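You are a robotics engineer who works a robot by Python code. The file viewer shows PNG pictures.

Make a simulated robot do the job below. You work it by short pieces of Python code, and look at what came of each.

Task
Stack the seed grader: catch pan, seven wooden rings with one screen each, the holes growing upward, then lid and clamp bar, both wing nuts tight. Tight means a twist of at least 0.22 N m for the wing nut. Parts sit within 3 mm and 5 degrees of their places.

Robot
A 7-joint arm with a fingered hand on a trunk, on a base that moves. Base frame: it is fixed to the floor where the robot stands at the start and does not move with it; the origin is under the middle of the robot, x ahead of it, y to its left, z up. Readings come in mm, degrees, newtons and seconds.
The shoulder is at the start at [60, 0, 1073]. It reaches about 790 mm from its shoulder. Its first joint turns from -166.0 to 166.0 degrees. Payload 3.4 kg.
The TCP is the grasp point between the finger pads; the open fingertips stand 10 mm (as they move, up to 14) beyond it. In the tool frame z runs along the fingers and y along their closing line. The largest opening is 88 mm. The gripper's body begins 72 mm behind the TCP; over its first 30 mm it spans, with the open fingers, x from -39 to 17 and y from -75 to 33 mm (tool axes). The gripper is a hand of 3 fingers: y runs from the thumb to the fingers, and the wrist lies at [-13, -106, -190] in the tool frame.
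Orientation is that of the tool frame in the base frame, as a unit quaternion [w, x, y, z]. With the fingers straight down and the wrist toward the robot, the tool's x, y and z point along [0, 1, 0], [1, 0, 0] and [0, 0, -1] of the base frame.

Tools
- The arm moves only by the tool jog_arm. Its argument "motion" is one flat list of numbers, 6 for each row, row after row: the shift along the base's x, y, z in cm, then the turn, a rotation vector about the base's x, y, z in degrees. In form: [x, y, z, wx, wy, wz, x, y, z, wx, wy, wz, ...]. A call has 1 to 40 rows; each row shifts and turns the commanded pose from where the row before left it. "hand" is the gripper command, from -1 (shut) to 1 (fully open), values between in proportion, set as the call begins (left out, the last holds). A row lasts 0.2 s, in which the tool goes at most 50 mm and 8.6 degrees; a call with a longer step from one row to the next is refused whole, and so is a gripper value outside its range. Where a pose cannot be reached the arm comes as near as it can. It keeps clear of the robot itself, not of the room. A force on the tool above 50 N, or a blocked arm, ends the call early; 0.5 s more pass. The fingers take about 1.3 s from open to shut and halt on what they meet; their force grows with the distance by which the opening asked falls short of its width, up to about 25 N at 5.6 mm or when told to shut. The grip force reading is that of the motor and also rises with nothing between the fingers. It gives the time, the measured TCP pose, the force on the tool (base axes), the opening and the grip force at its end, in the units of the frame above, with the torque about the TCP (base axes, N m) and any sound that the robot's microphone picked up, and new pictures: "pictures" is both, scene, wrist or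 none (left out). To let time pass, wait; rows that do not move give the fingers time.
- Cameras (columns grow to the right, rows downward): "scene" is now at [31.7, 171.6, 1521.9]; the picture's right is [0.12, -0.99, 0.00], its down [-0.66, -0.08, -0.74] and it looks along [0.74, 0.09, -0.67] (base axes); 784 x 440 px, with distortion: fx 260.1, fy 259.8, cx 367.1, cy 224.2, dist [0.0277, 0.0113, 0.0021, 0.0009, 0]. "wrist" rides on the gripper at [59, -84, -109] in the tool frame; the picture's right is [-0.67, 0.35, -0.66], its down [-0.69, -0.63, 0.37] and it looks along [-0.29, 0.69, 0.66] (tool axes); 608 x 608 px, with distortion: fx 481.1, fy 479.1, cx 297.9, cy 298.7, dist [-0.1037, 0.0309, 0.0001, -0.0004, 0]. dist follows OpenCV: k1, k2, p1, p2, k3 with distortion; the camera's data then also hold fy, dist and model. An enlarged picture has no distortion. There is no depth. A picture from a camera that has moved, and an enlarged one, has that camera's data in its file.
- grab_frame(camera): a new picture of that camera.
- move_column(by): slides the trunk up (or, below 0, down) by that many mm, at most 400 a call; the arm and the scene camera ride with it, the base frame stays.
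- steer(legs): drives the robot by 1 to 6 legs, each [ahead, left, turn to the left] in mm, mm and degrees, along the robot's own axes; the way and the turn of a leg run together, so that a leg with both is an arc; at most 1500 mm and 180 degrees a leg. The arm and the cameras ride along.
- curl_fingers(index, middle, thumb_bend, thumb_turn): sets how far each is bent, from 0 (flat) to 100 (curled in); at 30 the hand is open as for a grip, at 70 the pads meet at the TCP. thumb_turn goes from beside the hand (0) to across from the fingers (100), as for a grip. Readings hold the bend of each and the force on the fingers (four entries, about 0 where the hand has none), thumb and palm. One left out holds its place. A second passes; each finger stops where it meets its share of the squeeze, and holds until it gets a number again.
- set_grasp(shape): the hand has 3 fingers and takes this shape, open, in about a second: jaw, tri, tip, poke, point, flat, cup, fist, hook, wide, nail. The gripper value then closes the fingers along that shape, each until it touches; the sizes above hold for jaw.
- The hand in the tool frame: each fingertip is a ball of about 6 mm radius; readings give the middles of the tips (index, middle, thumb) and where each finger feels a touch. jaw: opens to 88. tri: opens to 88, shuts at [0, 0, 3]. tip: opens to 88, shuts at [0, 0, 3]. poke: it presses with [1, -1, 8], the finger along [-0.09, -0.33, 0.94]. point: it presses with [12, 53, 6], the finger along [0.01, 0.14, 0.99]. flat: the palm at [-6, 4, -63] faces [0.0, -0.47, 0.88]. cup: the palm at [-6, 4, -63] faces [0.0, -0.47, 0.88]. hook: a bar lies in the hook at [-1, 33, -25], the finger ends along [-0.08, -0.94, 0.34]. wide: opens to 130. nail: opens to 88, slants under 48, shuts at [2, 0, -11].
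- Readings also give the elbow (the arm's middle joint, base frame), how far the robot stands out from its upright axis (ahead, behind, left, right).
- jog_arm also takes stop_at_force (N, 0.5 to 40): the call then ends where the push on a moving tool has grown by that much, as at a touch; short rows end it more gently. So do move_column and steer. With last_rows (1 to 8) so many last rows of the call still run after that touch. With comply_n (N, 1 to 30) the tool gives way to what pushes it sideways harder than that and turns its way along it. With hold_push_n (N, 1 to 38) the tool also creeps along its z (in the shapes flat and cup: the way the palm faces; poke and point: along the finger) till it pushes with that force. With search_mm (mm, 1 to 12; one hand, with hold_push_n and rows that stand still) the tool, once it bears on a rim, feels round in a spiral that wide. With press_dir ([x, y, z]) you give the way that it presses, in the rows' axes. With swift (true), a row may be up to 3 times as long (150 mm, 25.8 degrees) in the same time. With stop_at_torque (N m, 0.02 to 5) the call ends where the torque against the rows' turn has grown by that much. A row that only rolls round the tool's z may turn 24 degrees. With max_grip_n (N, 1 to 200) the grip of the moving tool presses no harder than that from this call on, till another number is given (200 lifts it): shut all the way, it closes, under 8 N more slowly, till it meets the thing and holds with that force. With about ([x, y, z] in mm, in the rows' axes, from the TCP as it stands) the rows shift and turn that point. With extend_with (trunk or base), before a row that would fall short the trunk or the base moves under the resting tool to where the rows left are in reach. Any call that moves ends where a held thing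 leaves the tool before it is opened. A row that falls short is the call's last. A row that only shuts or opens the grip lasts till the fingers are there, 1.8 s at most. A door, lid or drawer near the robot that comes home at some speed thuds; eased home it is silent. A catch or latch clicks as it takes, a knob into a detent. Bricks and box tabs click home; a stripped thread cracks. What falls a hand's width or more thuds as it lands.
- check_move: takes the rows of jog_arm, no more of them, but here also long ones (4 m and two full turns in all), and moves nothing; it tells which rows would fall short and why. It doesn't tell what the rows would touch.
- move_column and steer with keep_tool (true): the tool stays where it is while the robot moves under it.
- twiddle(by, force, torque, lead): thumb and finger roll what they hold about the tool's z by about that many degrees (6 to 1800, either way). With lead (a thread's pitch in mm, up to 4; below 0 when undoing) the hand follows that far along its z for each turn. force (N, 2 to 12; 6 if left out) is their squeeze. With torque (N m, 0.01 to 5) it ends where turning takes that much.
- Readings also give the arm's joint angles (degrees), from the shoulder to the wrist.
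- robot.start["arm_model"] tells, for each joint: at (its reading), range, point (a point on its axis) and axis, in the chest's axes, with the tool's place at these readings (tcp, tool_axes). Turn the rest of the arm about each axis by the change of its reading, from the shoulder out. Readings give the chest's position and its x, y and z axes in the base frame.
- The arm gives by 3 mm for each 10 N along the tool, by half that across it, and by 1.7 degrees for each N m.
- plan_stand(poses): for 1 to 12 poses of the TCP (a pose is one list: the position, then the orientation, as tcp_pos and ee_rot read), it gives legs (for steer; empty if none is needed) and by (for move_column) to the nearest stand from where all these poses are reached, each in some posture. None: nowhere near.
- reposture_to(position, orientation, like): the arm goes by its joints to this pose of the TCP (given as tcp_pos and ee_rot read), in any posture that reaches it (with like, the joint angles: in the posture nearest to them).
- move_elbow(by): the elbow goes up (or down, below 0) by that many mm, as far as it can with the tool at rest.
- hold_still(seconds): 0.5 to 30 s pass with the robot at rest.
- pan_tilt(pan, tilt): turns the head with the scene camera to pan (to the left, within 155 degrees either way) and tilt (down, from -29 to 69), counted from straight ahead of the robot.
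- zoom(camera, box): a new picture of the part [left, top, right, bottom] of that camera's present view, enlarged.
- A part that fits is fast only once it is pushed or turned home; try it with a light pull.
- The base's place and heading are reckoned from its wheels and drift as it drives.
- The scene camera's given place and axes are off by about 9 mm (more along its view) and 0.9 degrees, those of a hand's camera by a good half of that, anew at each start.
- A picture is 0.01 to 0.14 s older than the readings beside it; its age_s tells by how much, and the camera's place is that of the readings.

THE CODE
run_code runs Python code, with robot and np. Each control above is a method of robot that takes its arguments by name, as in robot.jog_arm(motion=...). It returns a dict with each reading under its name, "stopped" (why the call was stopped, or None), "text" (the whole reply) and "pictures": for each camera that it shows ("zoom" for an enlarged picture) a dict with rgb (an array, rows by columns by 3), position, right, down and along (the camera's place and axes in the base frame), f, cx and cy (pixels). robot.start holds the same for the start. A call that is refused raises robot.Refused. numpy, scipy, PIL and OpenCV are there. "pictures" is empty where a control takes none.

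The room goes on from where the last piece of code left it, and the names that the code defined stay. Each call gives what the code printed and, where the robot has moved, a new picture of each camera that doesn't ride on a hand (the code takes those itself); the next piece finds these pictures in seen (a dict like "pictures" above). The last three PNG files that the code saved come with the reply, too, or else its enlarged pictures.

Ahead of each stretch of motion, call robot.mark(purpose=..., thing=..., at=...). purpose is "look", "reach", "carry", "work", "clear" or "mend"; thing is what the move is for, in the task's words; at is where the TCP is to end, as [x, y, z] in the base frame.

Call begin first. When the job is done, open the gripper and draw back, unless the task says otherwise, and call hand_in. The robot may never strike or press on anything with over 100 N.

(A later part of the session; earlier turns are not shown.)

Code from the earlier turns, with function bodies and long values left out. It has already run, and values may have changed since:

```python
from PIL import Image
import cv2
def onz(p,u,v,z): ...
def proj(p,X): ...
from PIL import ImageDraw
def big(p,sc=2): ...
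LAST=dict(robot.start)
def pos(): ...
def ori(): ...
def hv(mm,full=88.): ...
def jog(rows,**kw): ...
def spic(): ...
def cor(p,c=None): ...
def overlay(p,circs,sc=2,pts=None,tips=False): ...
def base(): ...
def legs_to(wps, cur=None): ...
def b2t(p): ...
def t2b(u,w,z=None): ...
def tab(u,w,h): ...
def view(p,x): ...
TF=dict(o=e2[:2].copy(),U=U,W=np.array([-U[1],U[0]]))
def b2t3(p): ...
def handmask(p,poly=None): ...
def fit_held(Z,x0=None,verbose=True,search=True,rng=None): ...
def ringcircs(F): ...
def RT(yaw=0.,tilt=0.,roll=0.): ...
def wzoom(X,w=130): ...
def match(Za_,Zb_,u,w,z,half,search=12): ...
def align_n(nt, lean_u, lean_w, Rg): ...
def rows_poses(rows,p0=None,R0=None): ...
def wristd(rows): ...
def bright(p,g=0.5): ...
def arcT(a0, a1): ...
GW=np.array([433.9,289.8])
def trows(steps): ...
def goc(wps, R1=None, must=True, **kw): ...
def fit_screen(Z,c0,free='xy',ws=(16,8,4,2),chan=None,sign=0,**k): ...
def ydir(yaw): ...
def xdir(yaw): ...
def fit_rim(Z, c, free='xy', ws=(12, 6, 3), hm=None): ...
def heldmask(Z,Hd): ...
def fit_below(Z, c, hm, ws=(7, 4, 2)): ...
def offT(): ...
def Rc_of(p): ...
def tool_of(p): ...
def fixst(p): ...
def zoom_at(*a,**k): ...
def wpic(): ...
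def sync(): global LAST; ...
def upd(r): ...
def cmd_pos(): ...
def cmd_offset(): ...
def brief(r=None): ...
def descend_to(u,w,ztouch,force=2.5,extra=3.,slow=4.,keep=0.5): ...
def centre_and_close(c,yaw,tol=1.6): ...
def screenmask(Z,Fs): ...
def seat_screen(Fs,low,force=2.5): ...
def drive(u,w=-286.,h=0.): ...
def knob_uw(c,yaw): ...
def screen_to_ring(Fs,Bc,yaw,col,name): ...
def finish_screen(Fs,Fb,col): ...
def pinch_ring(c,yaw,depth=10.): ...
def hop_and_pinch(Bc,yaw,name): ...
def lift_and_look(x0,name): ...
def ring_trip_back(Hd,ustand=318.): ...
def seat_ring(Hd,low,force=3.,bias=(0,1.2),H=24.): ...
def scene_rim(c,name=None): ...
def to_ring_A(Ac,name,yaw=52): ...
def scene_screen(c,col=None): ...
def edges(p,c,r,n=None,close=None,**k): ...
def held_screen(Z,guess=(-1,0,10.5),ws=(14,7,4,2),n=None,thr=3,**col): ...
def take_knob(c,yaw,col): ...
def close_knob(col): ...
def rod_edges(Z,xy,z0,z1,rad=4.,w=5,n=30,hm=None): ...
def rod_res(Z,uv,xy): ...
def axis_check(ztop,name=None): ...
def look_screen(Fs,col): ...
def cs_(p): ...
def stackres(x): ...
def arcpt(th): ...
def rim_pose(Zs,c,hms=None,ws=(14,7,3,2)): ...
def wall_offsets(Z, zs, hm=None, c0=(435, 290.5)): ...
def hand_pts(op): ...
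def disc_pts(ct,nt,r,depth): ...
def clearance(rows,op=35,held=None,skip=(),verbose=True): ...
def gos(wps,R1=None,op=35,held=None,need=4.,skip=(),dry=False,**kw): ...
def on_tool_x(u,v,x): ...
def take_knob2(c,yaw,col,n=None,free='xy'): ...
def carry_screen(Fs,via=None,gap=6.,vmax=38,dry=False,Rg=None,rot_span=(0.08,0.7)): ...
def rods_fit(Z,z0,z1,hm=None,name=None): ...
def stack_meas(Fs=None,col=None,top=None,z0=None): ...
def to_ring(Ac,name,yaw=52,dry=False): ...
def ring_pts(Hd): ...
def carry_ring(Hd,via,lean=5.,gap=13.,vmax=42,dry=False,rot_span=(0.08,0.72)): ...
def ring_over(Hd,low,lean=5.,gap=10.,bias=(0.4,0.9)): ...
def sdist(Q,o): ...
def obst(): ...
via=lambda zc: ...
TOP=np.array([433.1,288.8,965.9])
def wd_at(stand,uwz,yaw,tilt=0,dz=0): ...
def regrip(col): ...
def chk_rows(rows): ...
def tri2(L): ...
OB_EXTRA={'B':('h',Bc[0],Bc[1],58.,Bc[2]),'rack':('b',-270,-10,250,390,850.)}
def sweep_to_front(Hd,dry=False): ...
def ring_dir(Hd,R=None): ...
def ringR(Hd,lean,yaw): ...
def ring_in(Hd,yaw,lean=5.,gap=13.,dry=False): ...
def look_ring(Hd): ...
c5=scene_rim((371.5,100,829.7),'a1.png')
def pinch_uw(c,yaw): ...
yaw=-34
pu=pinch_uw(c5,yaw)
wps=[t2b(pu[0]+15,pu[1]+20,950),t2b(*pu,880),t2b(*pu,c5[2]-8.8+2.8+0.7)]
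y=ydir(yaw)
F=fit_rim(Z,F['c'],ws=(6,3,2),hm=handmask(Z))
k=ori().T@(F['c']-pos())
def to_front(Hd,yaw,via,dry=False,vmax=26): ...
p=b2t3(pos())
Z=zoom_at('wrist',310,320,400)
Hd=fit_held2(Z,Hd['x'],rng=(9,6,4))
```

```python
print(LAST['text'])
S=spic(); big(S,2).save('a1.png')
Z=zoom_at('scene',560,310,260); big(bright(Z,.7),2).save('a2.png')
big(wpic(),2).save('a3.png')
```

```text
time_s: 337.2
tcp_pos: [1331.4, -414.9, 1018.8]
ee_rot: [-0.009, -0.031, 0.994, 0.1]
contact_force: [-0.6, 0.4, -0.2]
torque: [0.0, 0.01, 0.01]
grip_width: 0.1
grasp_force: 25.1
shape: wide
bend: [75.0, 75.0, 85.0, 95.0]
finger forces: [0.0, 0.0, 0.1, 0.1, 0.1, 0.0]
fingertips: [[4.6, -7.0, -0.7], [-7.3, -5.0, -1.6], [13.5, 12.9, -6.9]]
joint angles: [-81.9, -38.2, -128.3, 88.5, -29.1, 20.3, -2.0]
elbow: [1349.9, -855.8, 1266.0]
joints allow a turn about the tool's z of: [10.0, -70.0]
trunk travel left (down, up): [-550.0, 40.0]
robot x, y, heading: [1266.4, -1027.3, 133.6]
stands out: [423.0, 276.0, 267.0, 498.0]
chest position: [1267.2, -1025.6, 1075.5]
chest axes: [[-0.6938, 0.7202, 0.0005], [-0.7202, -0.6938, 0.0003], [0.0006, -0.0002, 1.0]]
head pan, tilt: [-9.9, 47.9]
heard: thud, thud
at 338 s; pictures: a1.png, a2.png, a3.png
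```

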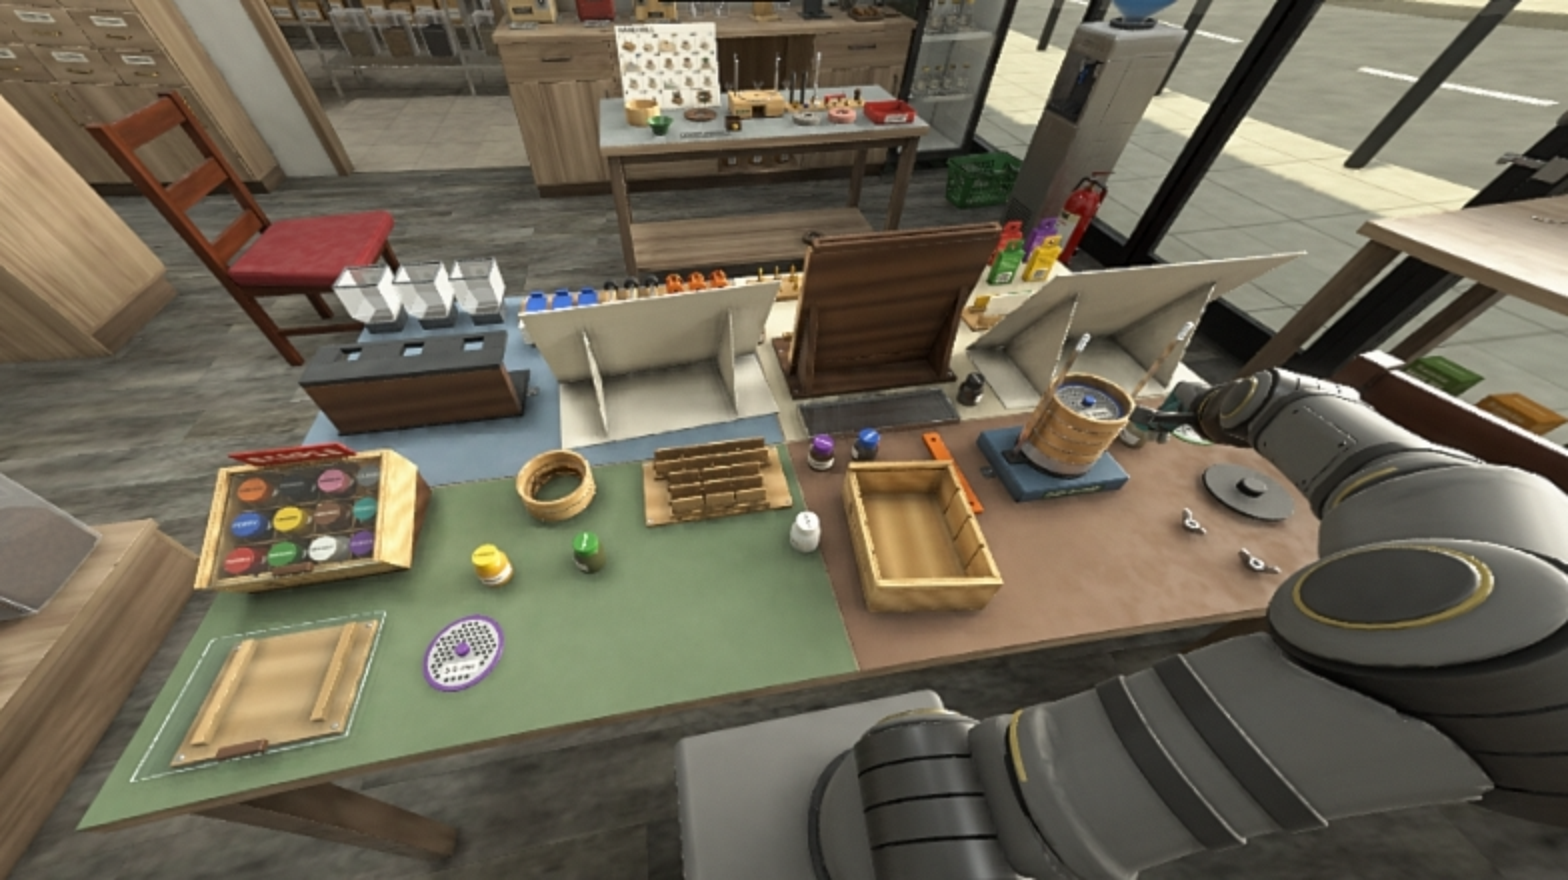

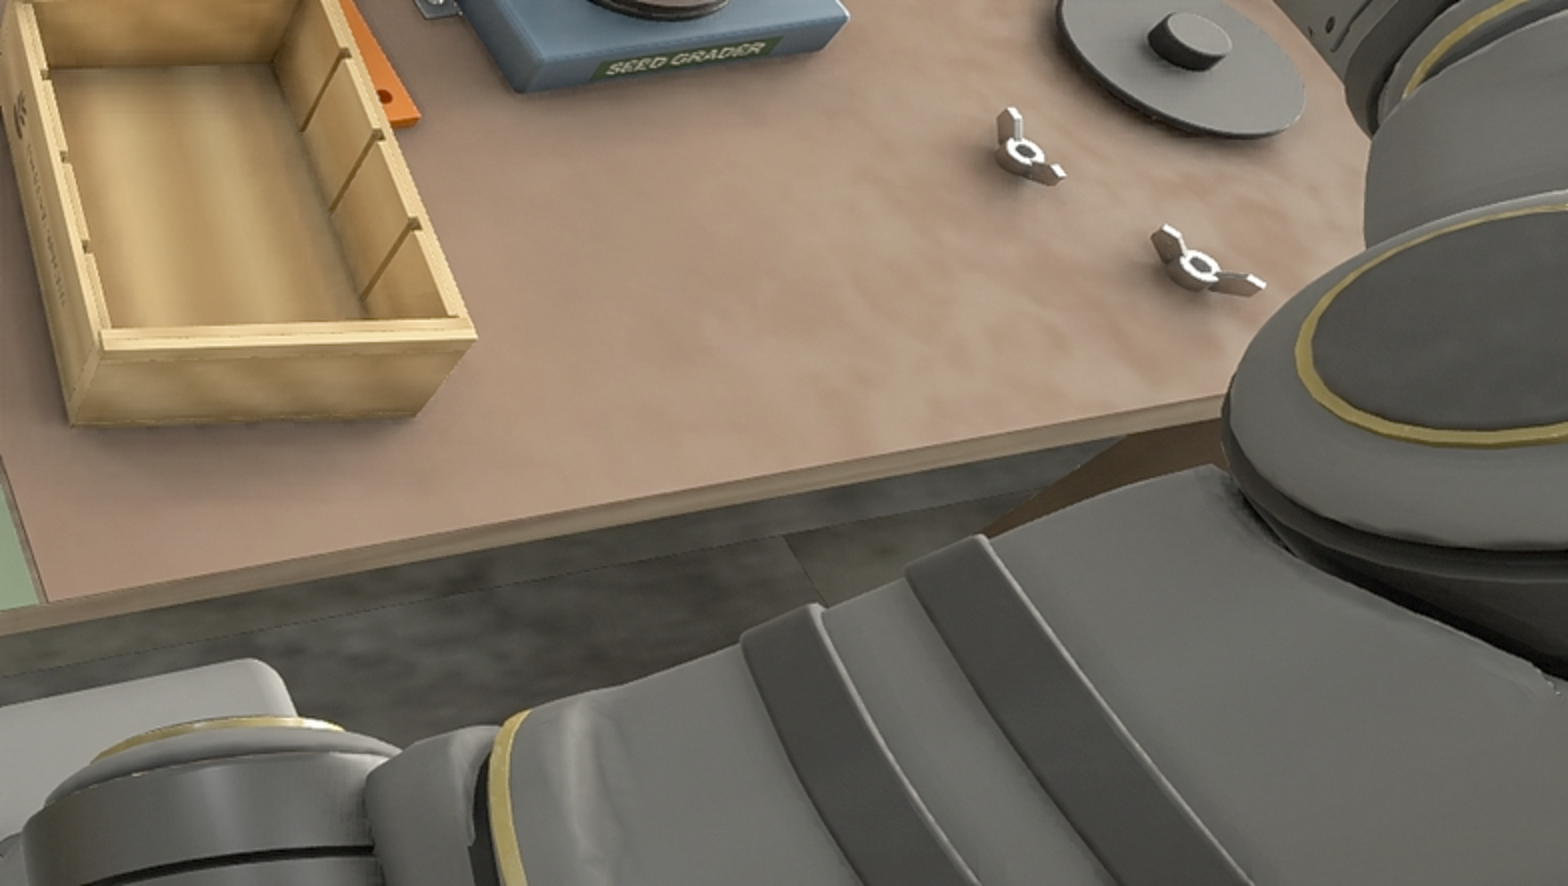

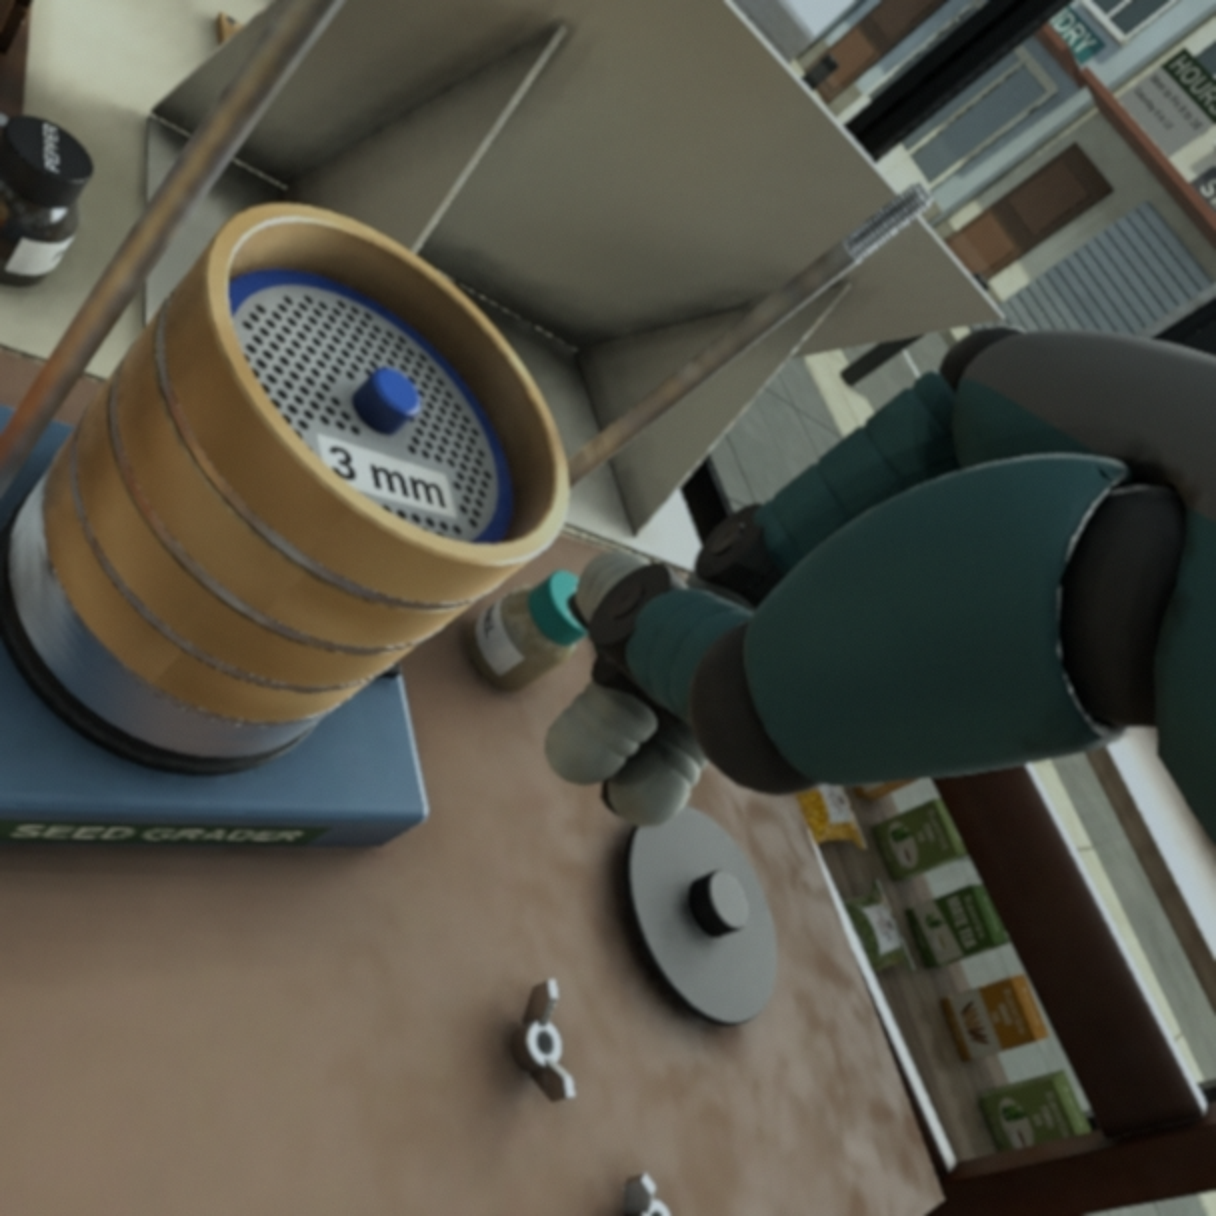

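```python
robot.mark(purpose='look',thing='wooden ring 5 and 4 mm screen (fallen to the floor)',at=[float(x) for x in pos()])
r=upd(robot.pan_tilt(pan=-85,tilt=62)); print([l for l in r['text'].split('\n') if 'heard' in l or 'head' in l])
S=spic(); big(bright(S,.75),2).save('a1.png'); print(b2t3(S['position']))
```

```text
['robot x, y, heading: [1266.4, -1027.3, 133.6]', 'head pan, tilt: [-85.0, 62.0]']
[-149.18 -294.93 1496.6 ]
at 340 s; pictures: scene, a1.png
```

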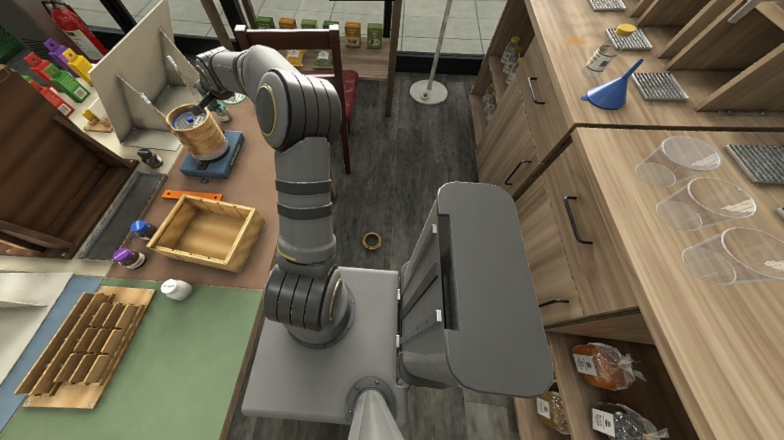

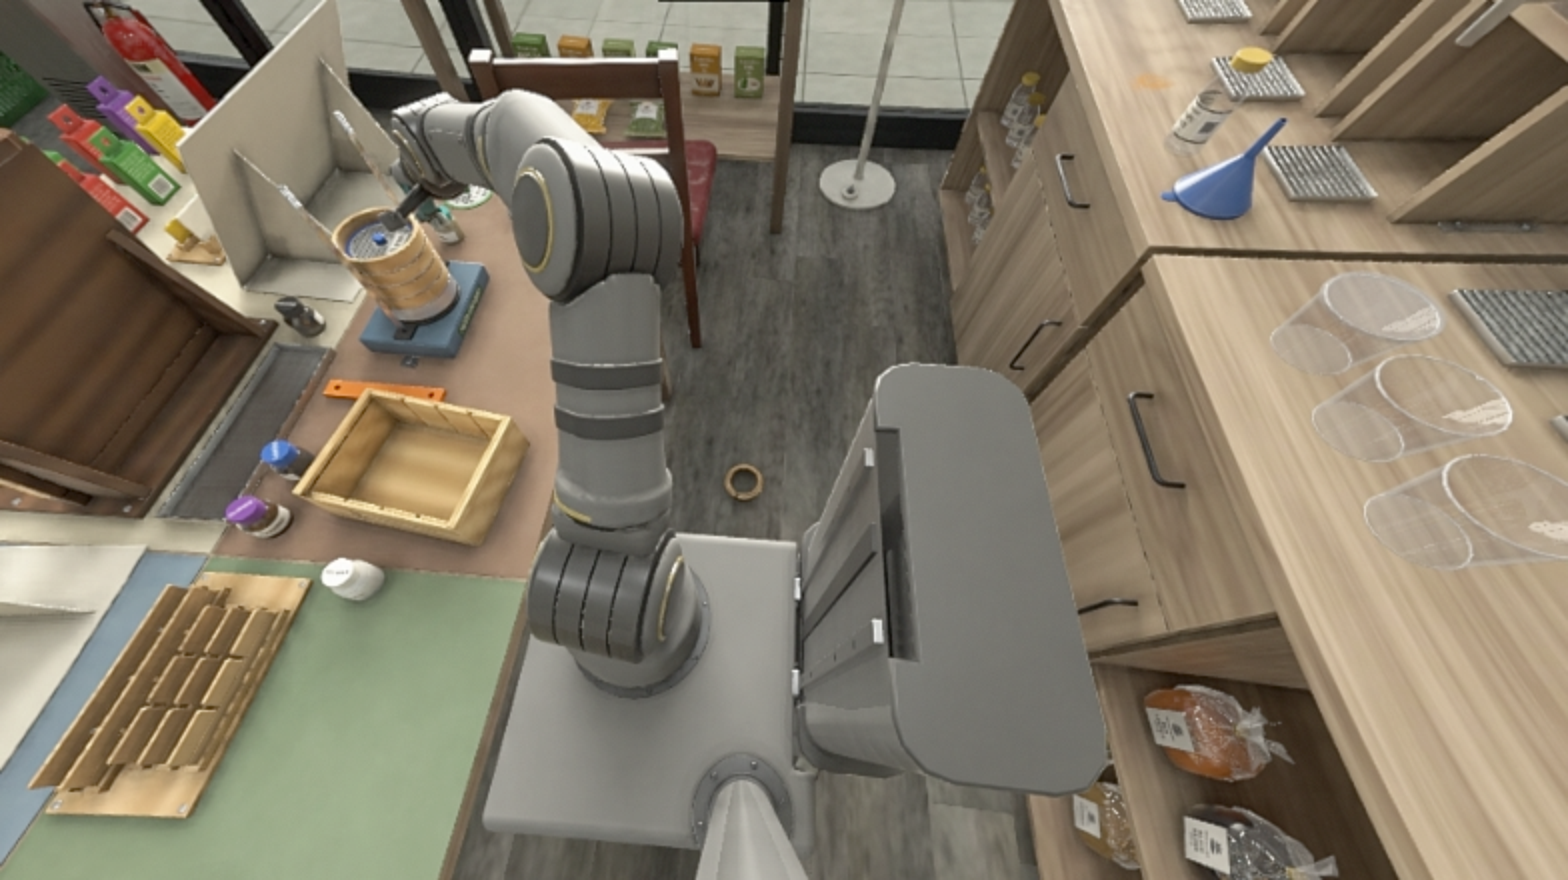

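```python
X=onz(cor(S),372,241,20); print('ring',b2t3(X))
Z=zoom_at('scene',372,241,130); big(bright(Z,.7),2).save('a1.png')
Z2=zoom_at('scene',390,150,260); big(bright(Z2,.6),2).save('a2.png')
Z3=zoom_at('scene',350,380,300); big(bright(Z3,.7),2).save('a3.png')
for n,(u,v) in {'chair leg':(348,173),'shelf leg':(388,116),'lamp':(428,92),'cabinet foot':(478,180),'table leg?':(333,200)}.items(): print(n,b2t(onz(cor(S),u,v,0)))
```

```text
ring [ 516.08 -262.35   20.  ]
chair leg [1050.64  -41.52]
shelf leg [1680.57 -297.06]
lamp [2019.37 -632.  ]
cabinet foot [1073.46 -973.19]
table leg? [807.63  30.8 ]
at 340 s; pictures: a1.png, a2.png, a3.png
```

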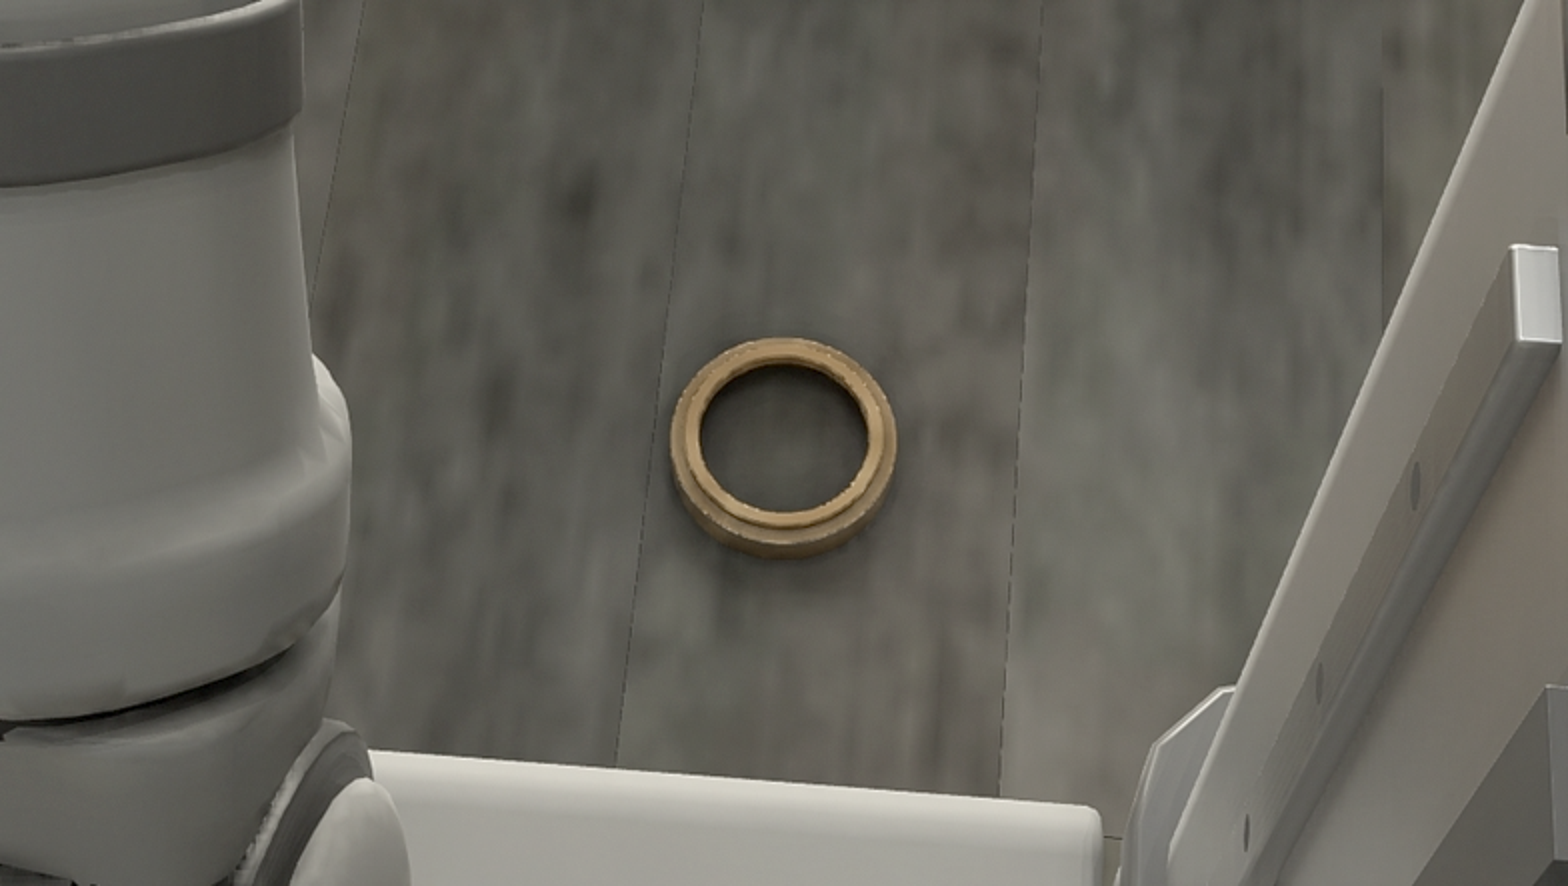

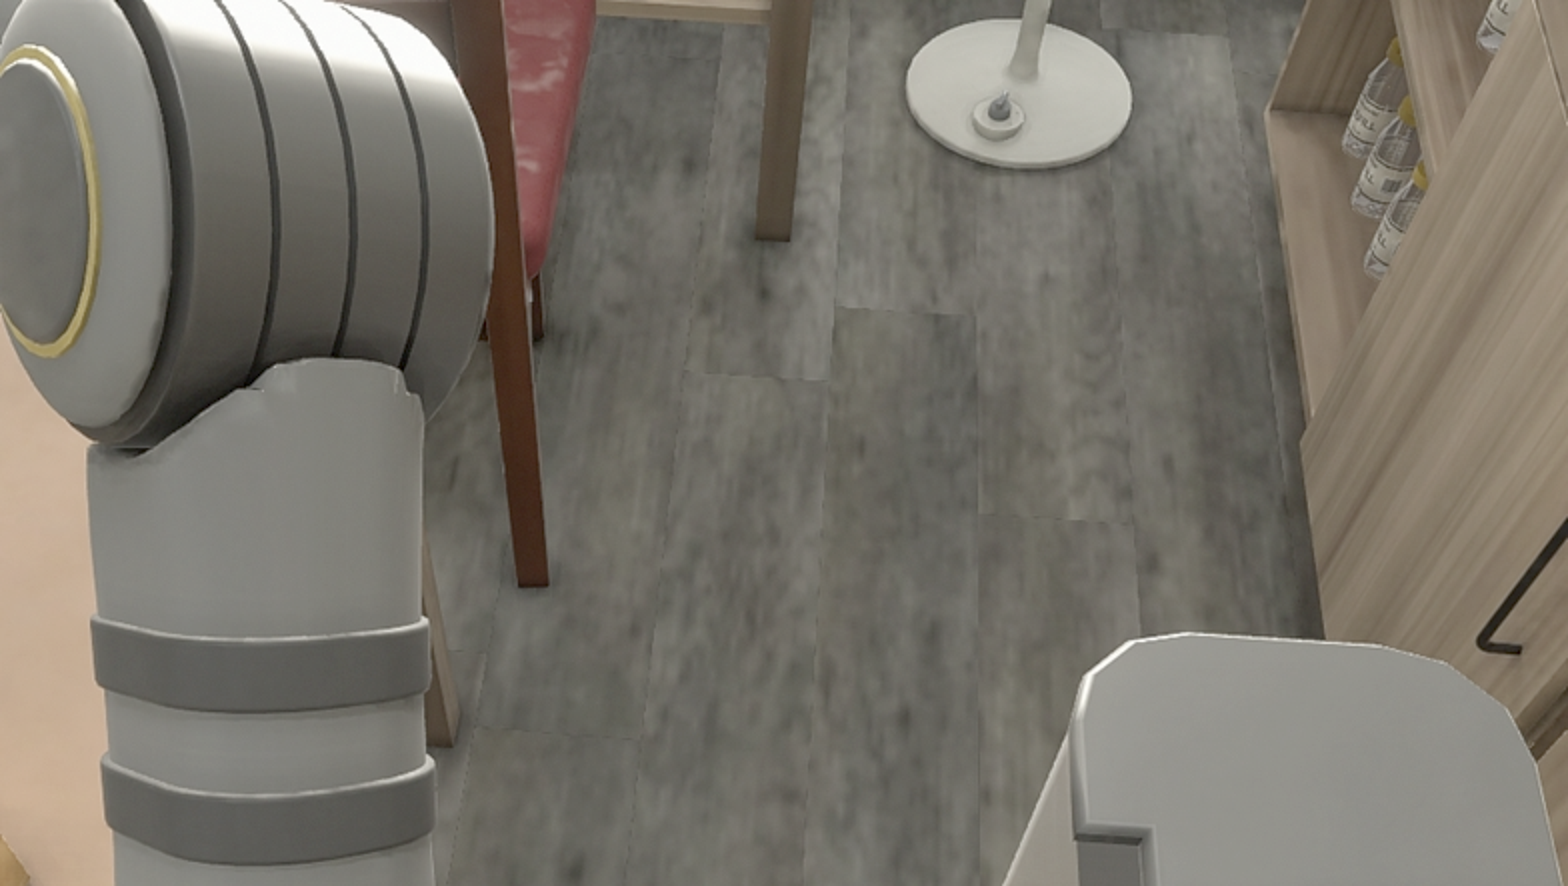

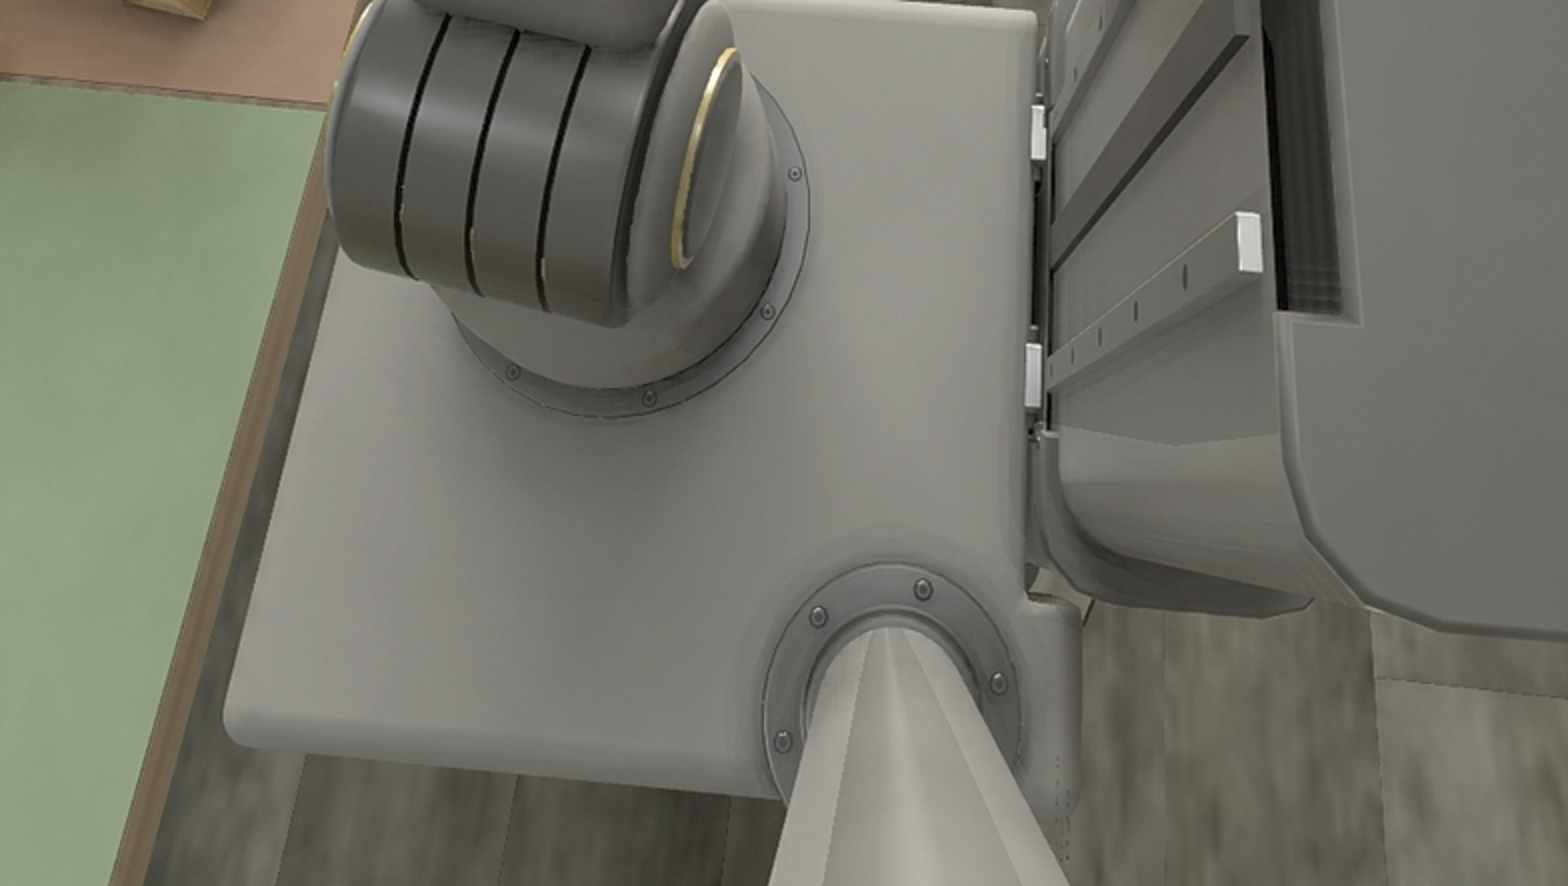

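```python
S_floor0=S; Zr0=Z
robot.mark(purpose='mend',thing='wooden ring 5 and 4 mm screen (fallen to the floor)',at=[float(x) for x in t2b(460,-262,22)])
L=legs_to([tab(-64,-381,0)]); r=upd(robot.steer(legs=L)); brief(); print(b2t(base()))
S=spic(); big(bright(S,.7),2).save('a1.png')
Z=zoom_at('scene',330,230,240); big(bright(Z,.6),2).save('a2.png')
```

```text
t 341.5 tcp [ 405.7   14.6 1019.6] cmd-true [ 0.6  0.  -1.2] F [ 0.3 -0.4  1.2] open 0.1 grip 24.9 [0.0, 0.0, 0.0] q [-82, -38, -128, 89, -29, 20, -2] 
[ -59.82 -380.76]
at 342 s; pictures: scene, a1.png, a2.png
```

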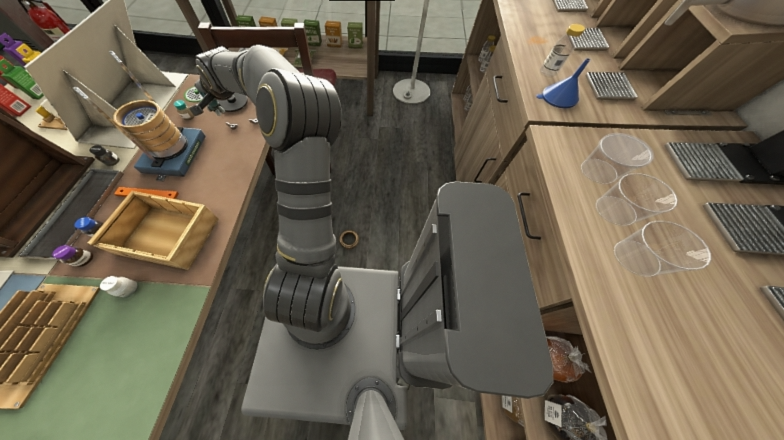

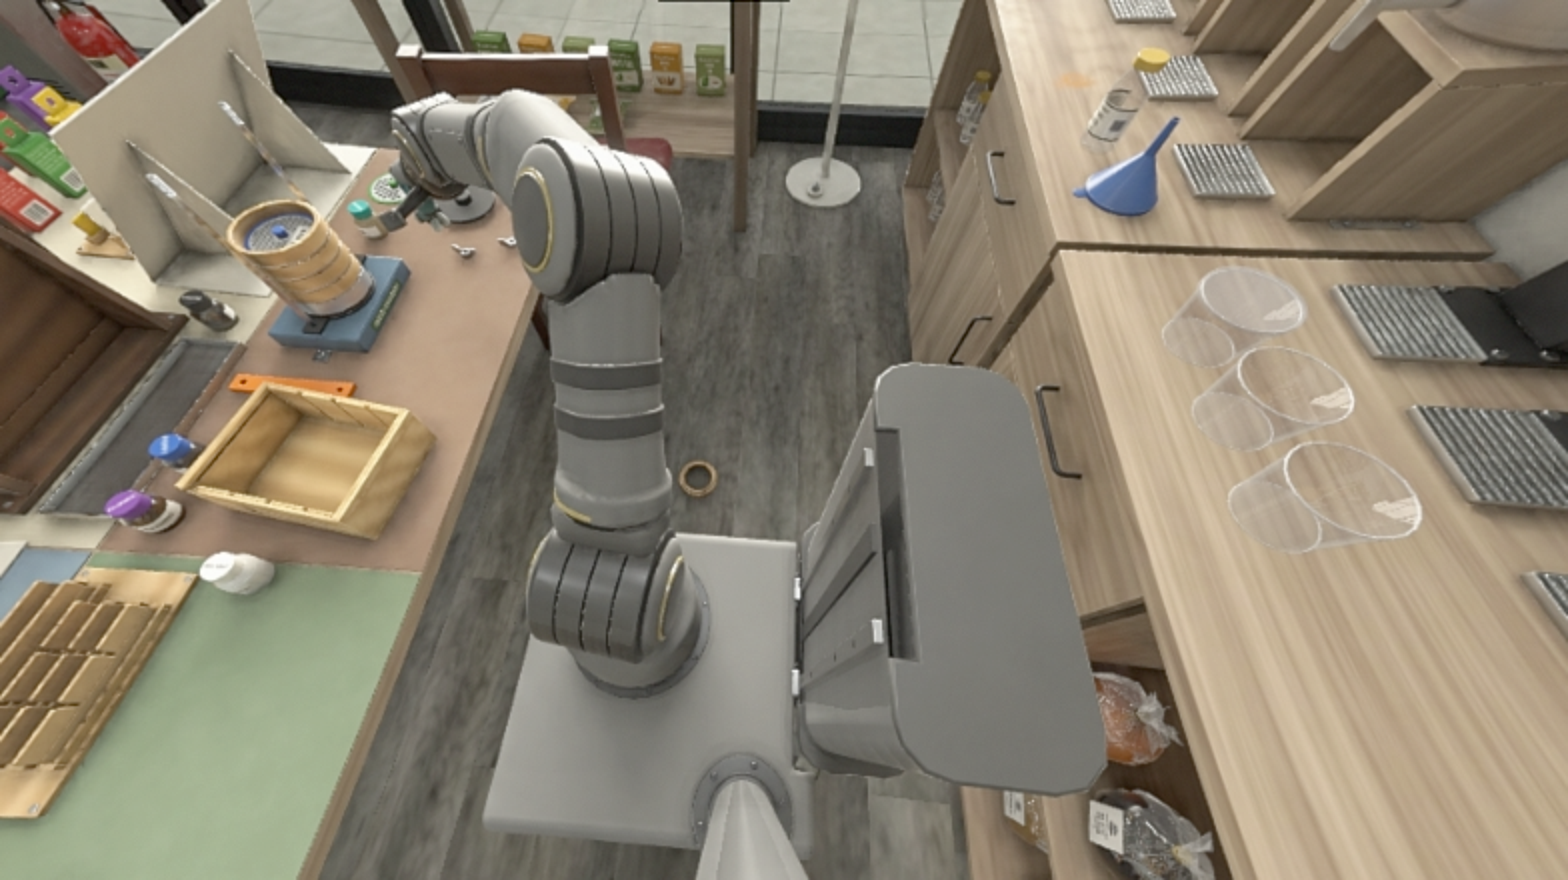

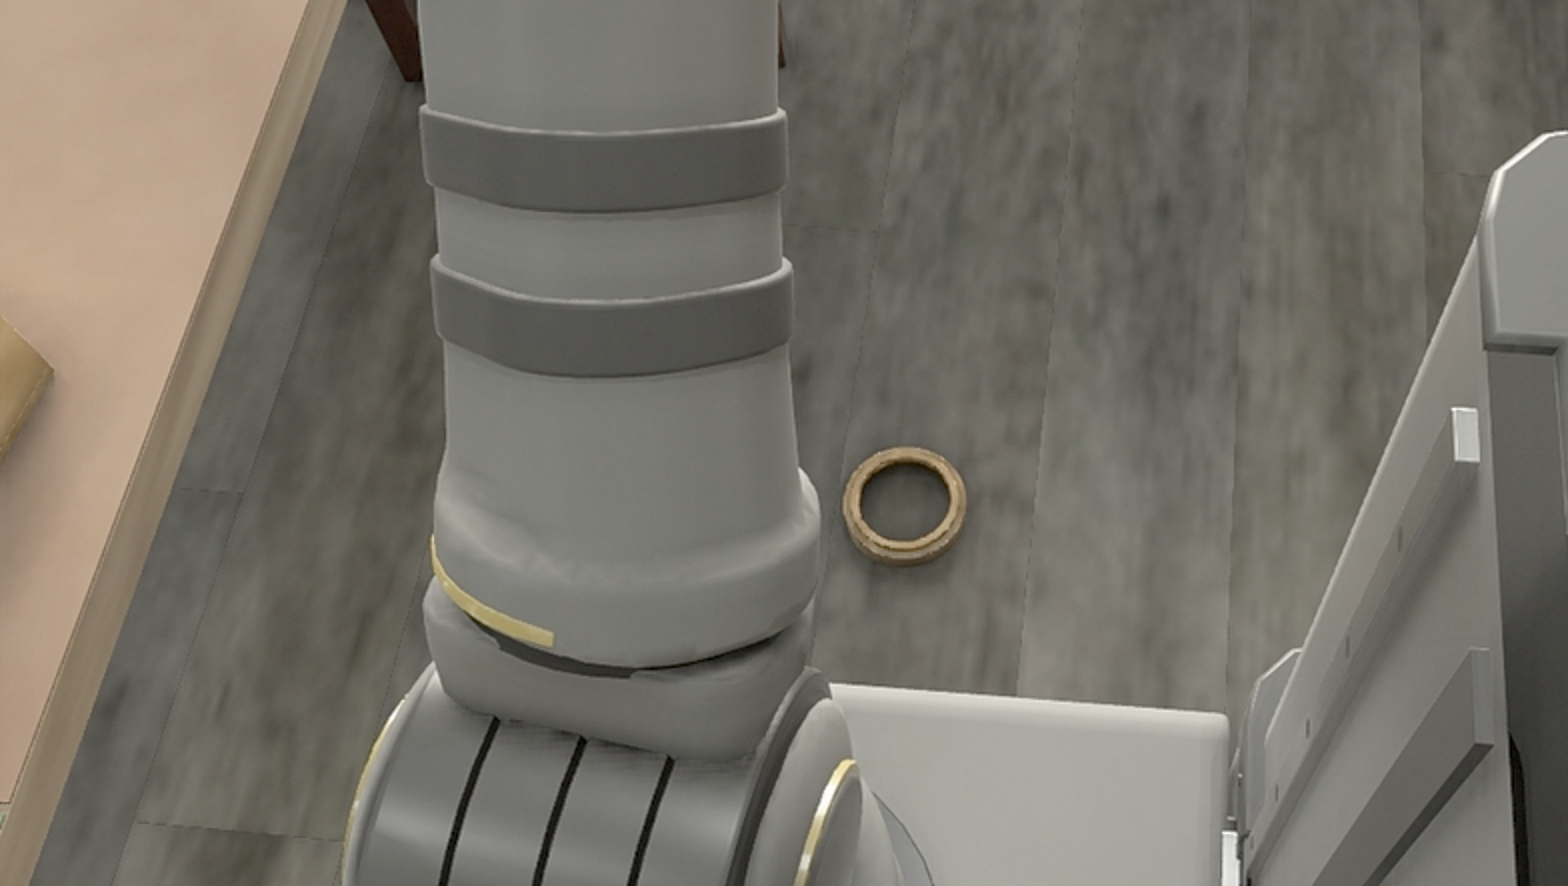

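```python
S_floor1=S
big(bright(wpic(),.7),2).save('a1.png')
def floormap(P,u0=-700,u1=1500,w0=-1100,w1=700,s=2.5,z=2.):
    uu,ww=np.meshgrid(np.arange(u0,u1,s),np.arange(w1,w0,-s)); X=np.c_[TF['o']+uu.reshape(-1,1)*TF['U']+ww.reshape(-1,1)*TF['W'],np.full(uu.size,z)]
    pc=cor(P); uv=proj(pc,X).astype(np.float32); bad=(X-pc['position'])@np.asarray(pc['along'])<50; uv[bad]=-10
    I=cv2.remap(np.asarray(bright(P,.6)['rgb']).astype(np.uint8),uv[:,0].reshape(uu.shape),uv[:,1].reshape(uu.shape),cv2.INTER_LINEAR)
    I=Image.fromarray(I); d=ImageDraw.Draw(I)
    for u in range(-600,u1,200): d.line([((u-u0)/s,0),((u-u0)/s,I.size[1])],fill=(255,0,0) if u==0 else (0,90,255)); d.text(((u-u0)/s+2,2),str(u),fill=(255,255,0))
    for w in range(-1000,w1,200): d.line([(0,(w1-w)/s),(I.size[0],(w1-w)/s)],fill=(255,0,0) if w==0 else (0,90,255)); d.text((2,(w1-w)/s+2),str(w),fill=(255,255,0))
    return I
floormap(S_floor0).save('a2.png'); floormap(S_floor1).save('a3.png')
```

```text
at 342 s; pictures: a1.png, a2.png, a3.png
```

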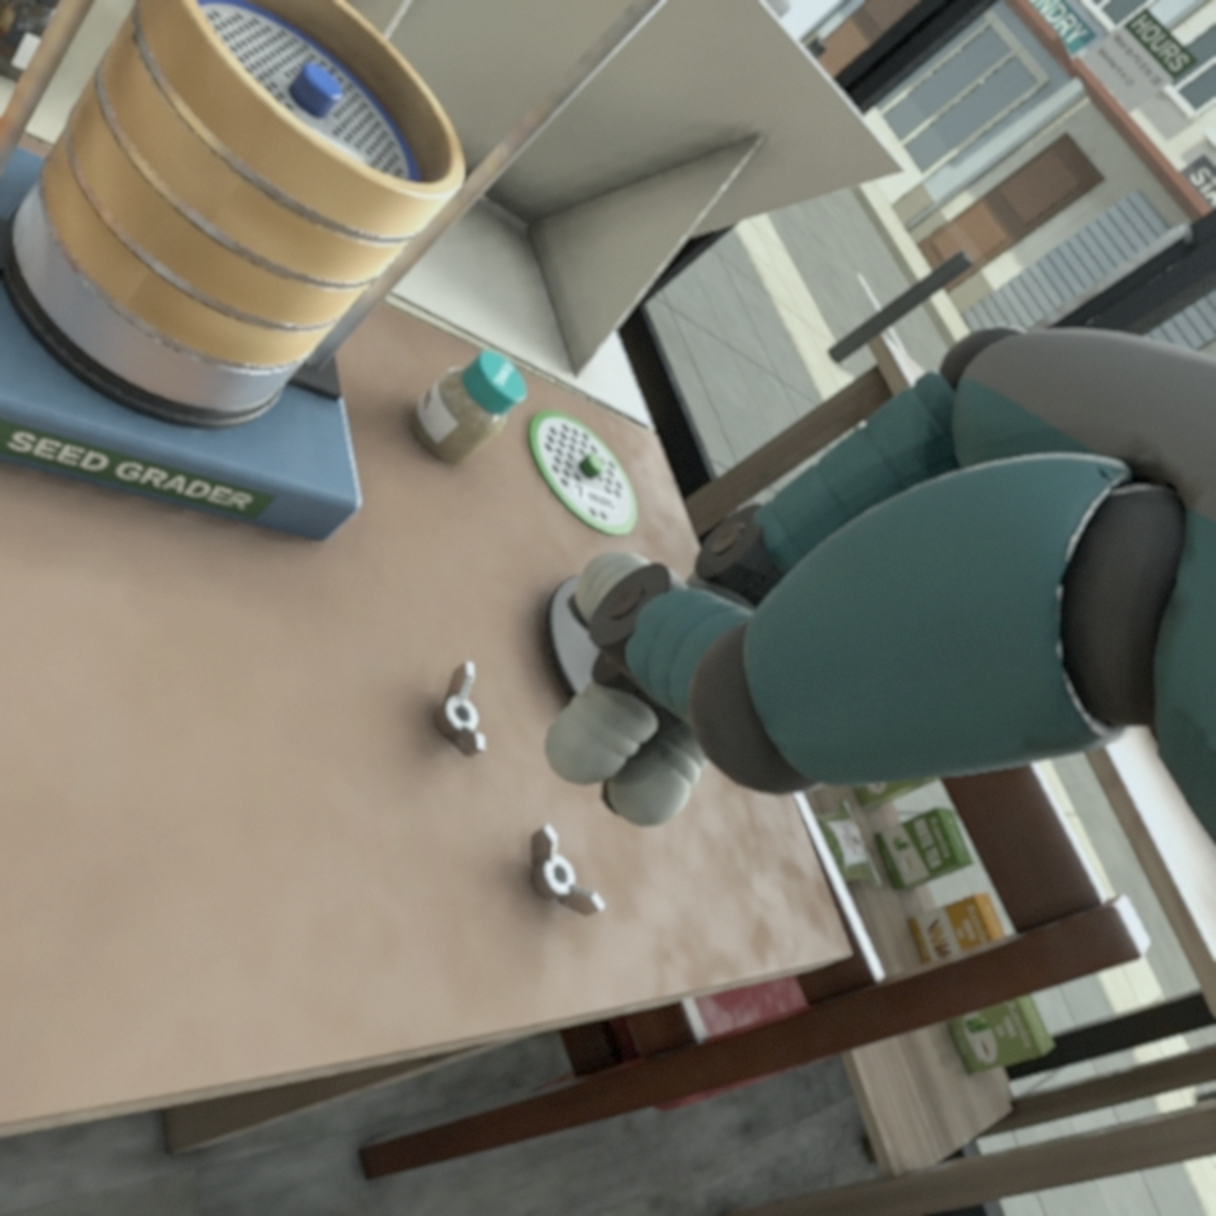

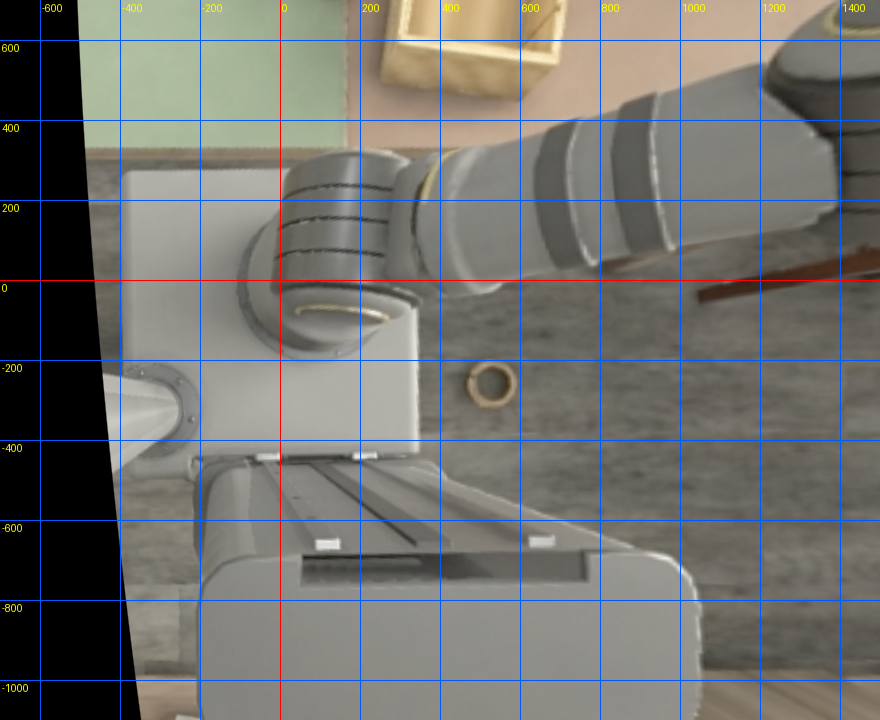

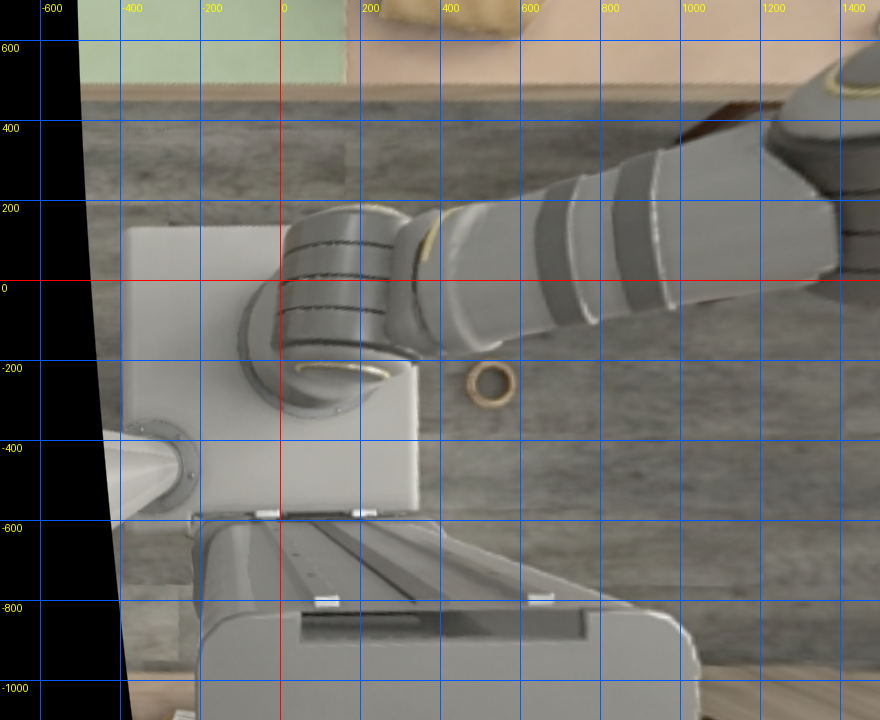

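```python
upd(robot.curl_fingers(index=50,middle=50,thumb_bend=50,thumb_turn=90)); print(LAST['bend'],LAST['fingertips'])
if LAST['bend'][0]<58 and LAST['bend'][2]<60:
    wps=[t2b(430,-130,1000),t2b(440,-300,950)]
    gos(wps,RT(-86,0),op=40,vmax=40,acc=9,blend=60,hand=hv(40,130)); brief(); print(LAST['fingertips'],b2t3(LAST['elbow']))
S=spic(); big(bright(S,.7),2).save('a1.png'); big(bright(wpic(),.6),2).save('a2.png'); floormap(S).save('a3.png')
```

```text
[54.0, 50.0, 52.0, 92.0] [[5.6, 22.4, 3.3], [-8.2, 28.0, 3.4], [12.3, -29.5, 2.1]]
clearance (13 rows): 
t 346.0 tcp [ 438.6 -300.8  952.6] cmd-true [ 1.4  0.7 -2.4] F [ 0.  -0.6  0.6] open 41.1 grip 0.0 [0.1, 0.0, 0.0] q [-49, -31, -130, 106, -54, 23, 38] 
[[4.8, 25.7, 3.2], [-9.2, 26.1, 3.4], [0.1, -26.6, 1.8]] [  72.78 -402.58 1290.2 ]
at 346 s; pictures: scene, a1.png, a2.png, a3.png
```

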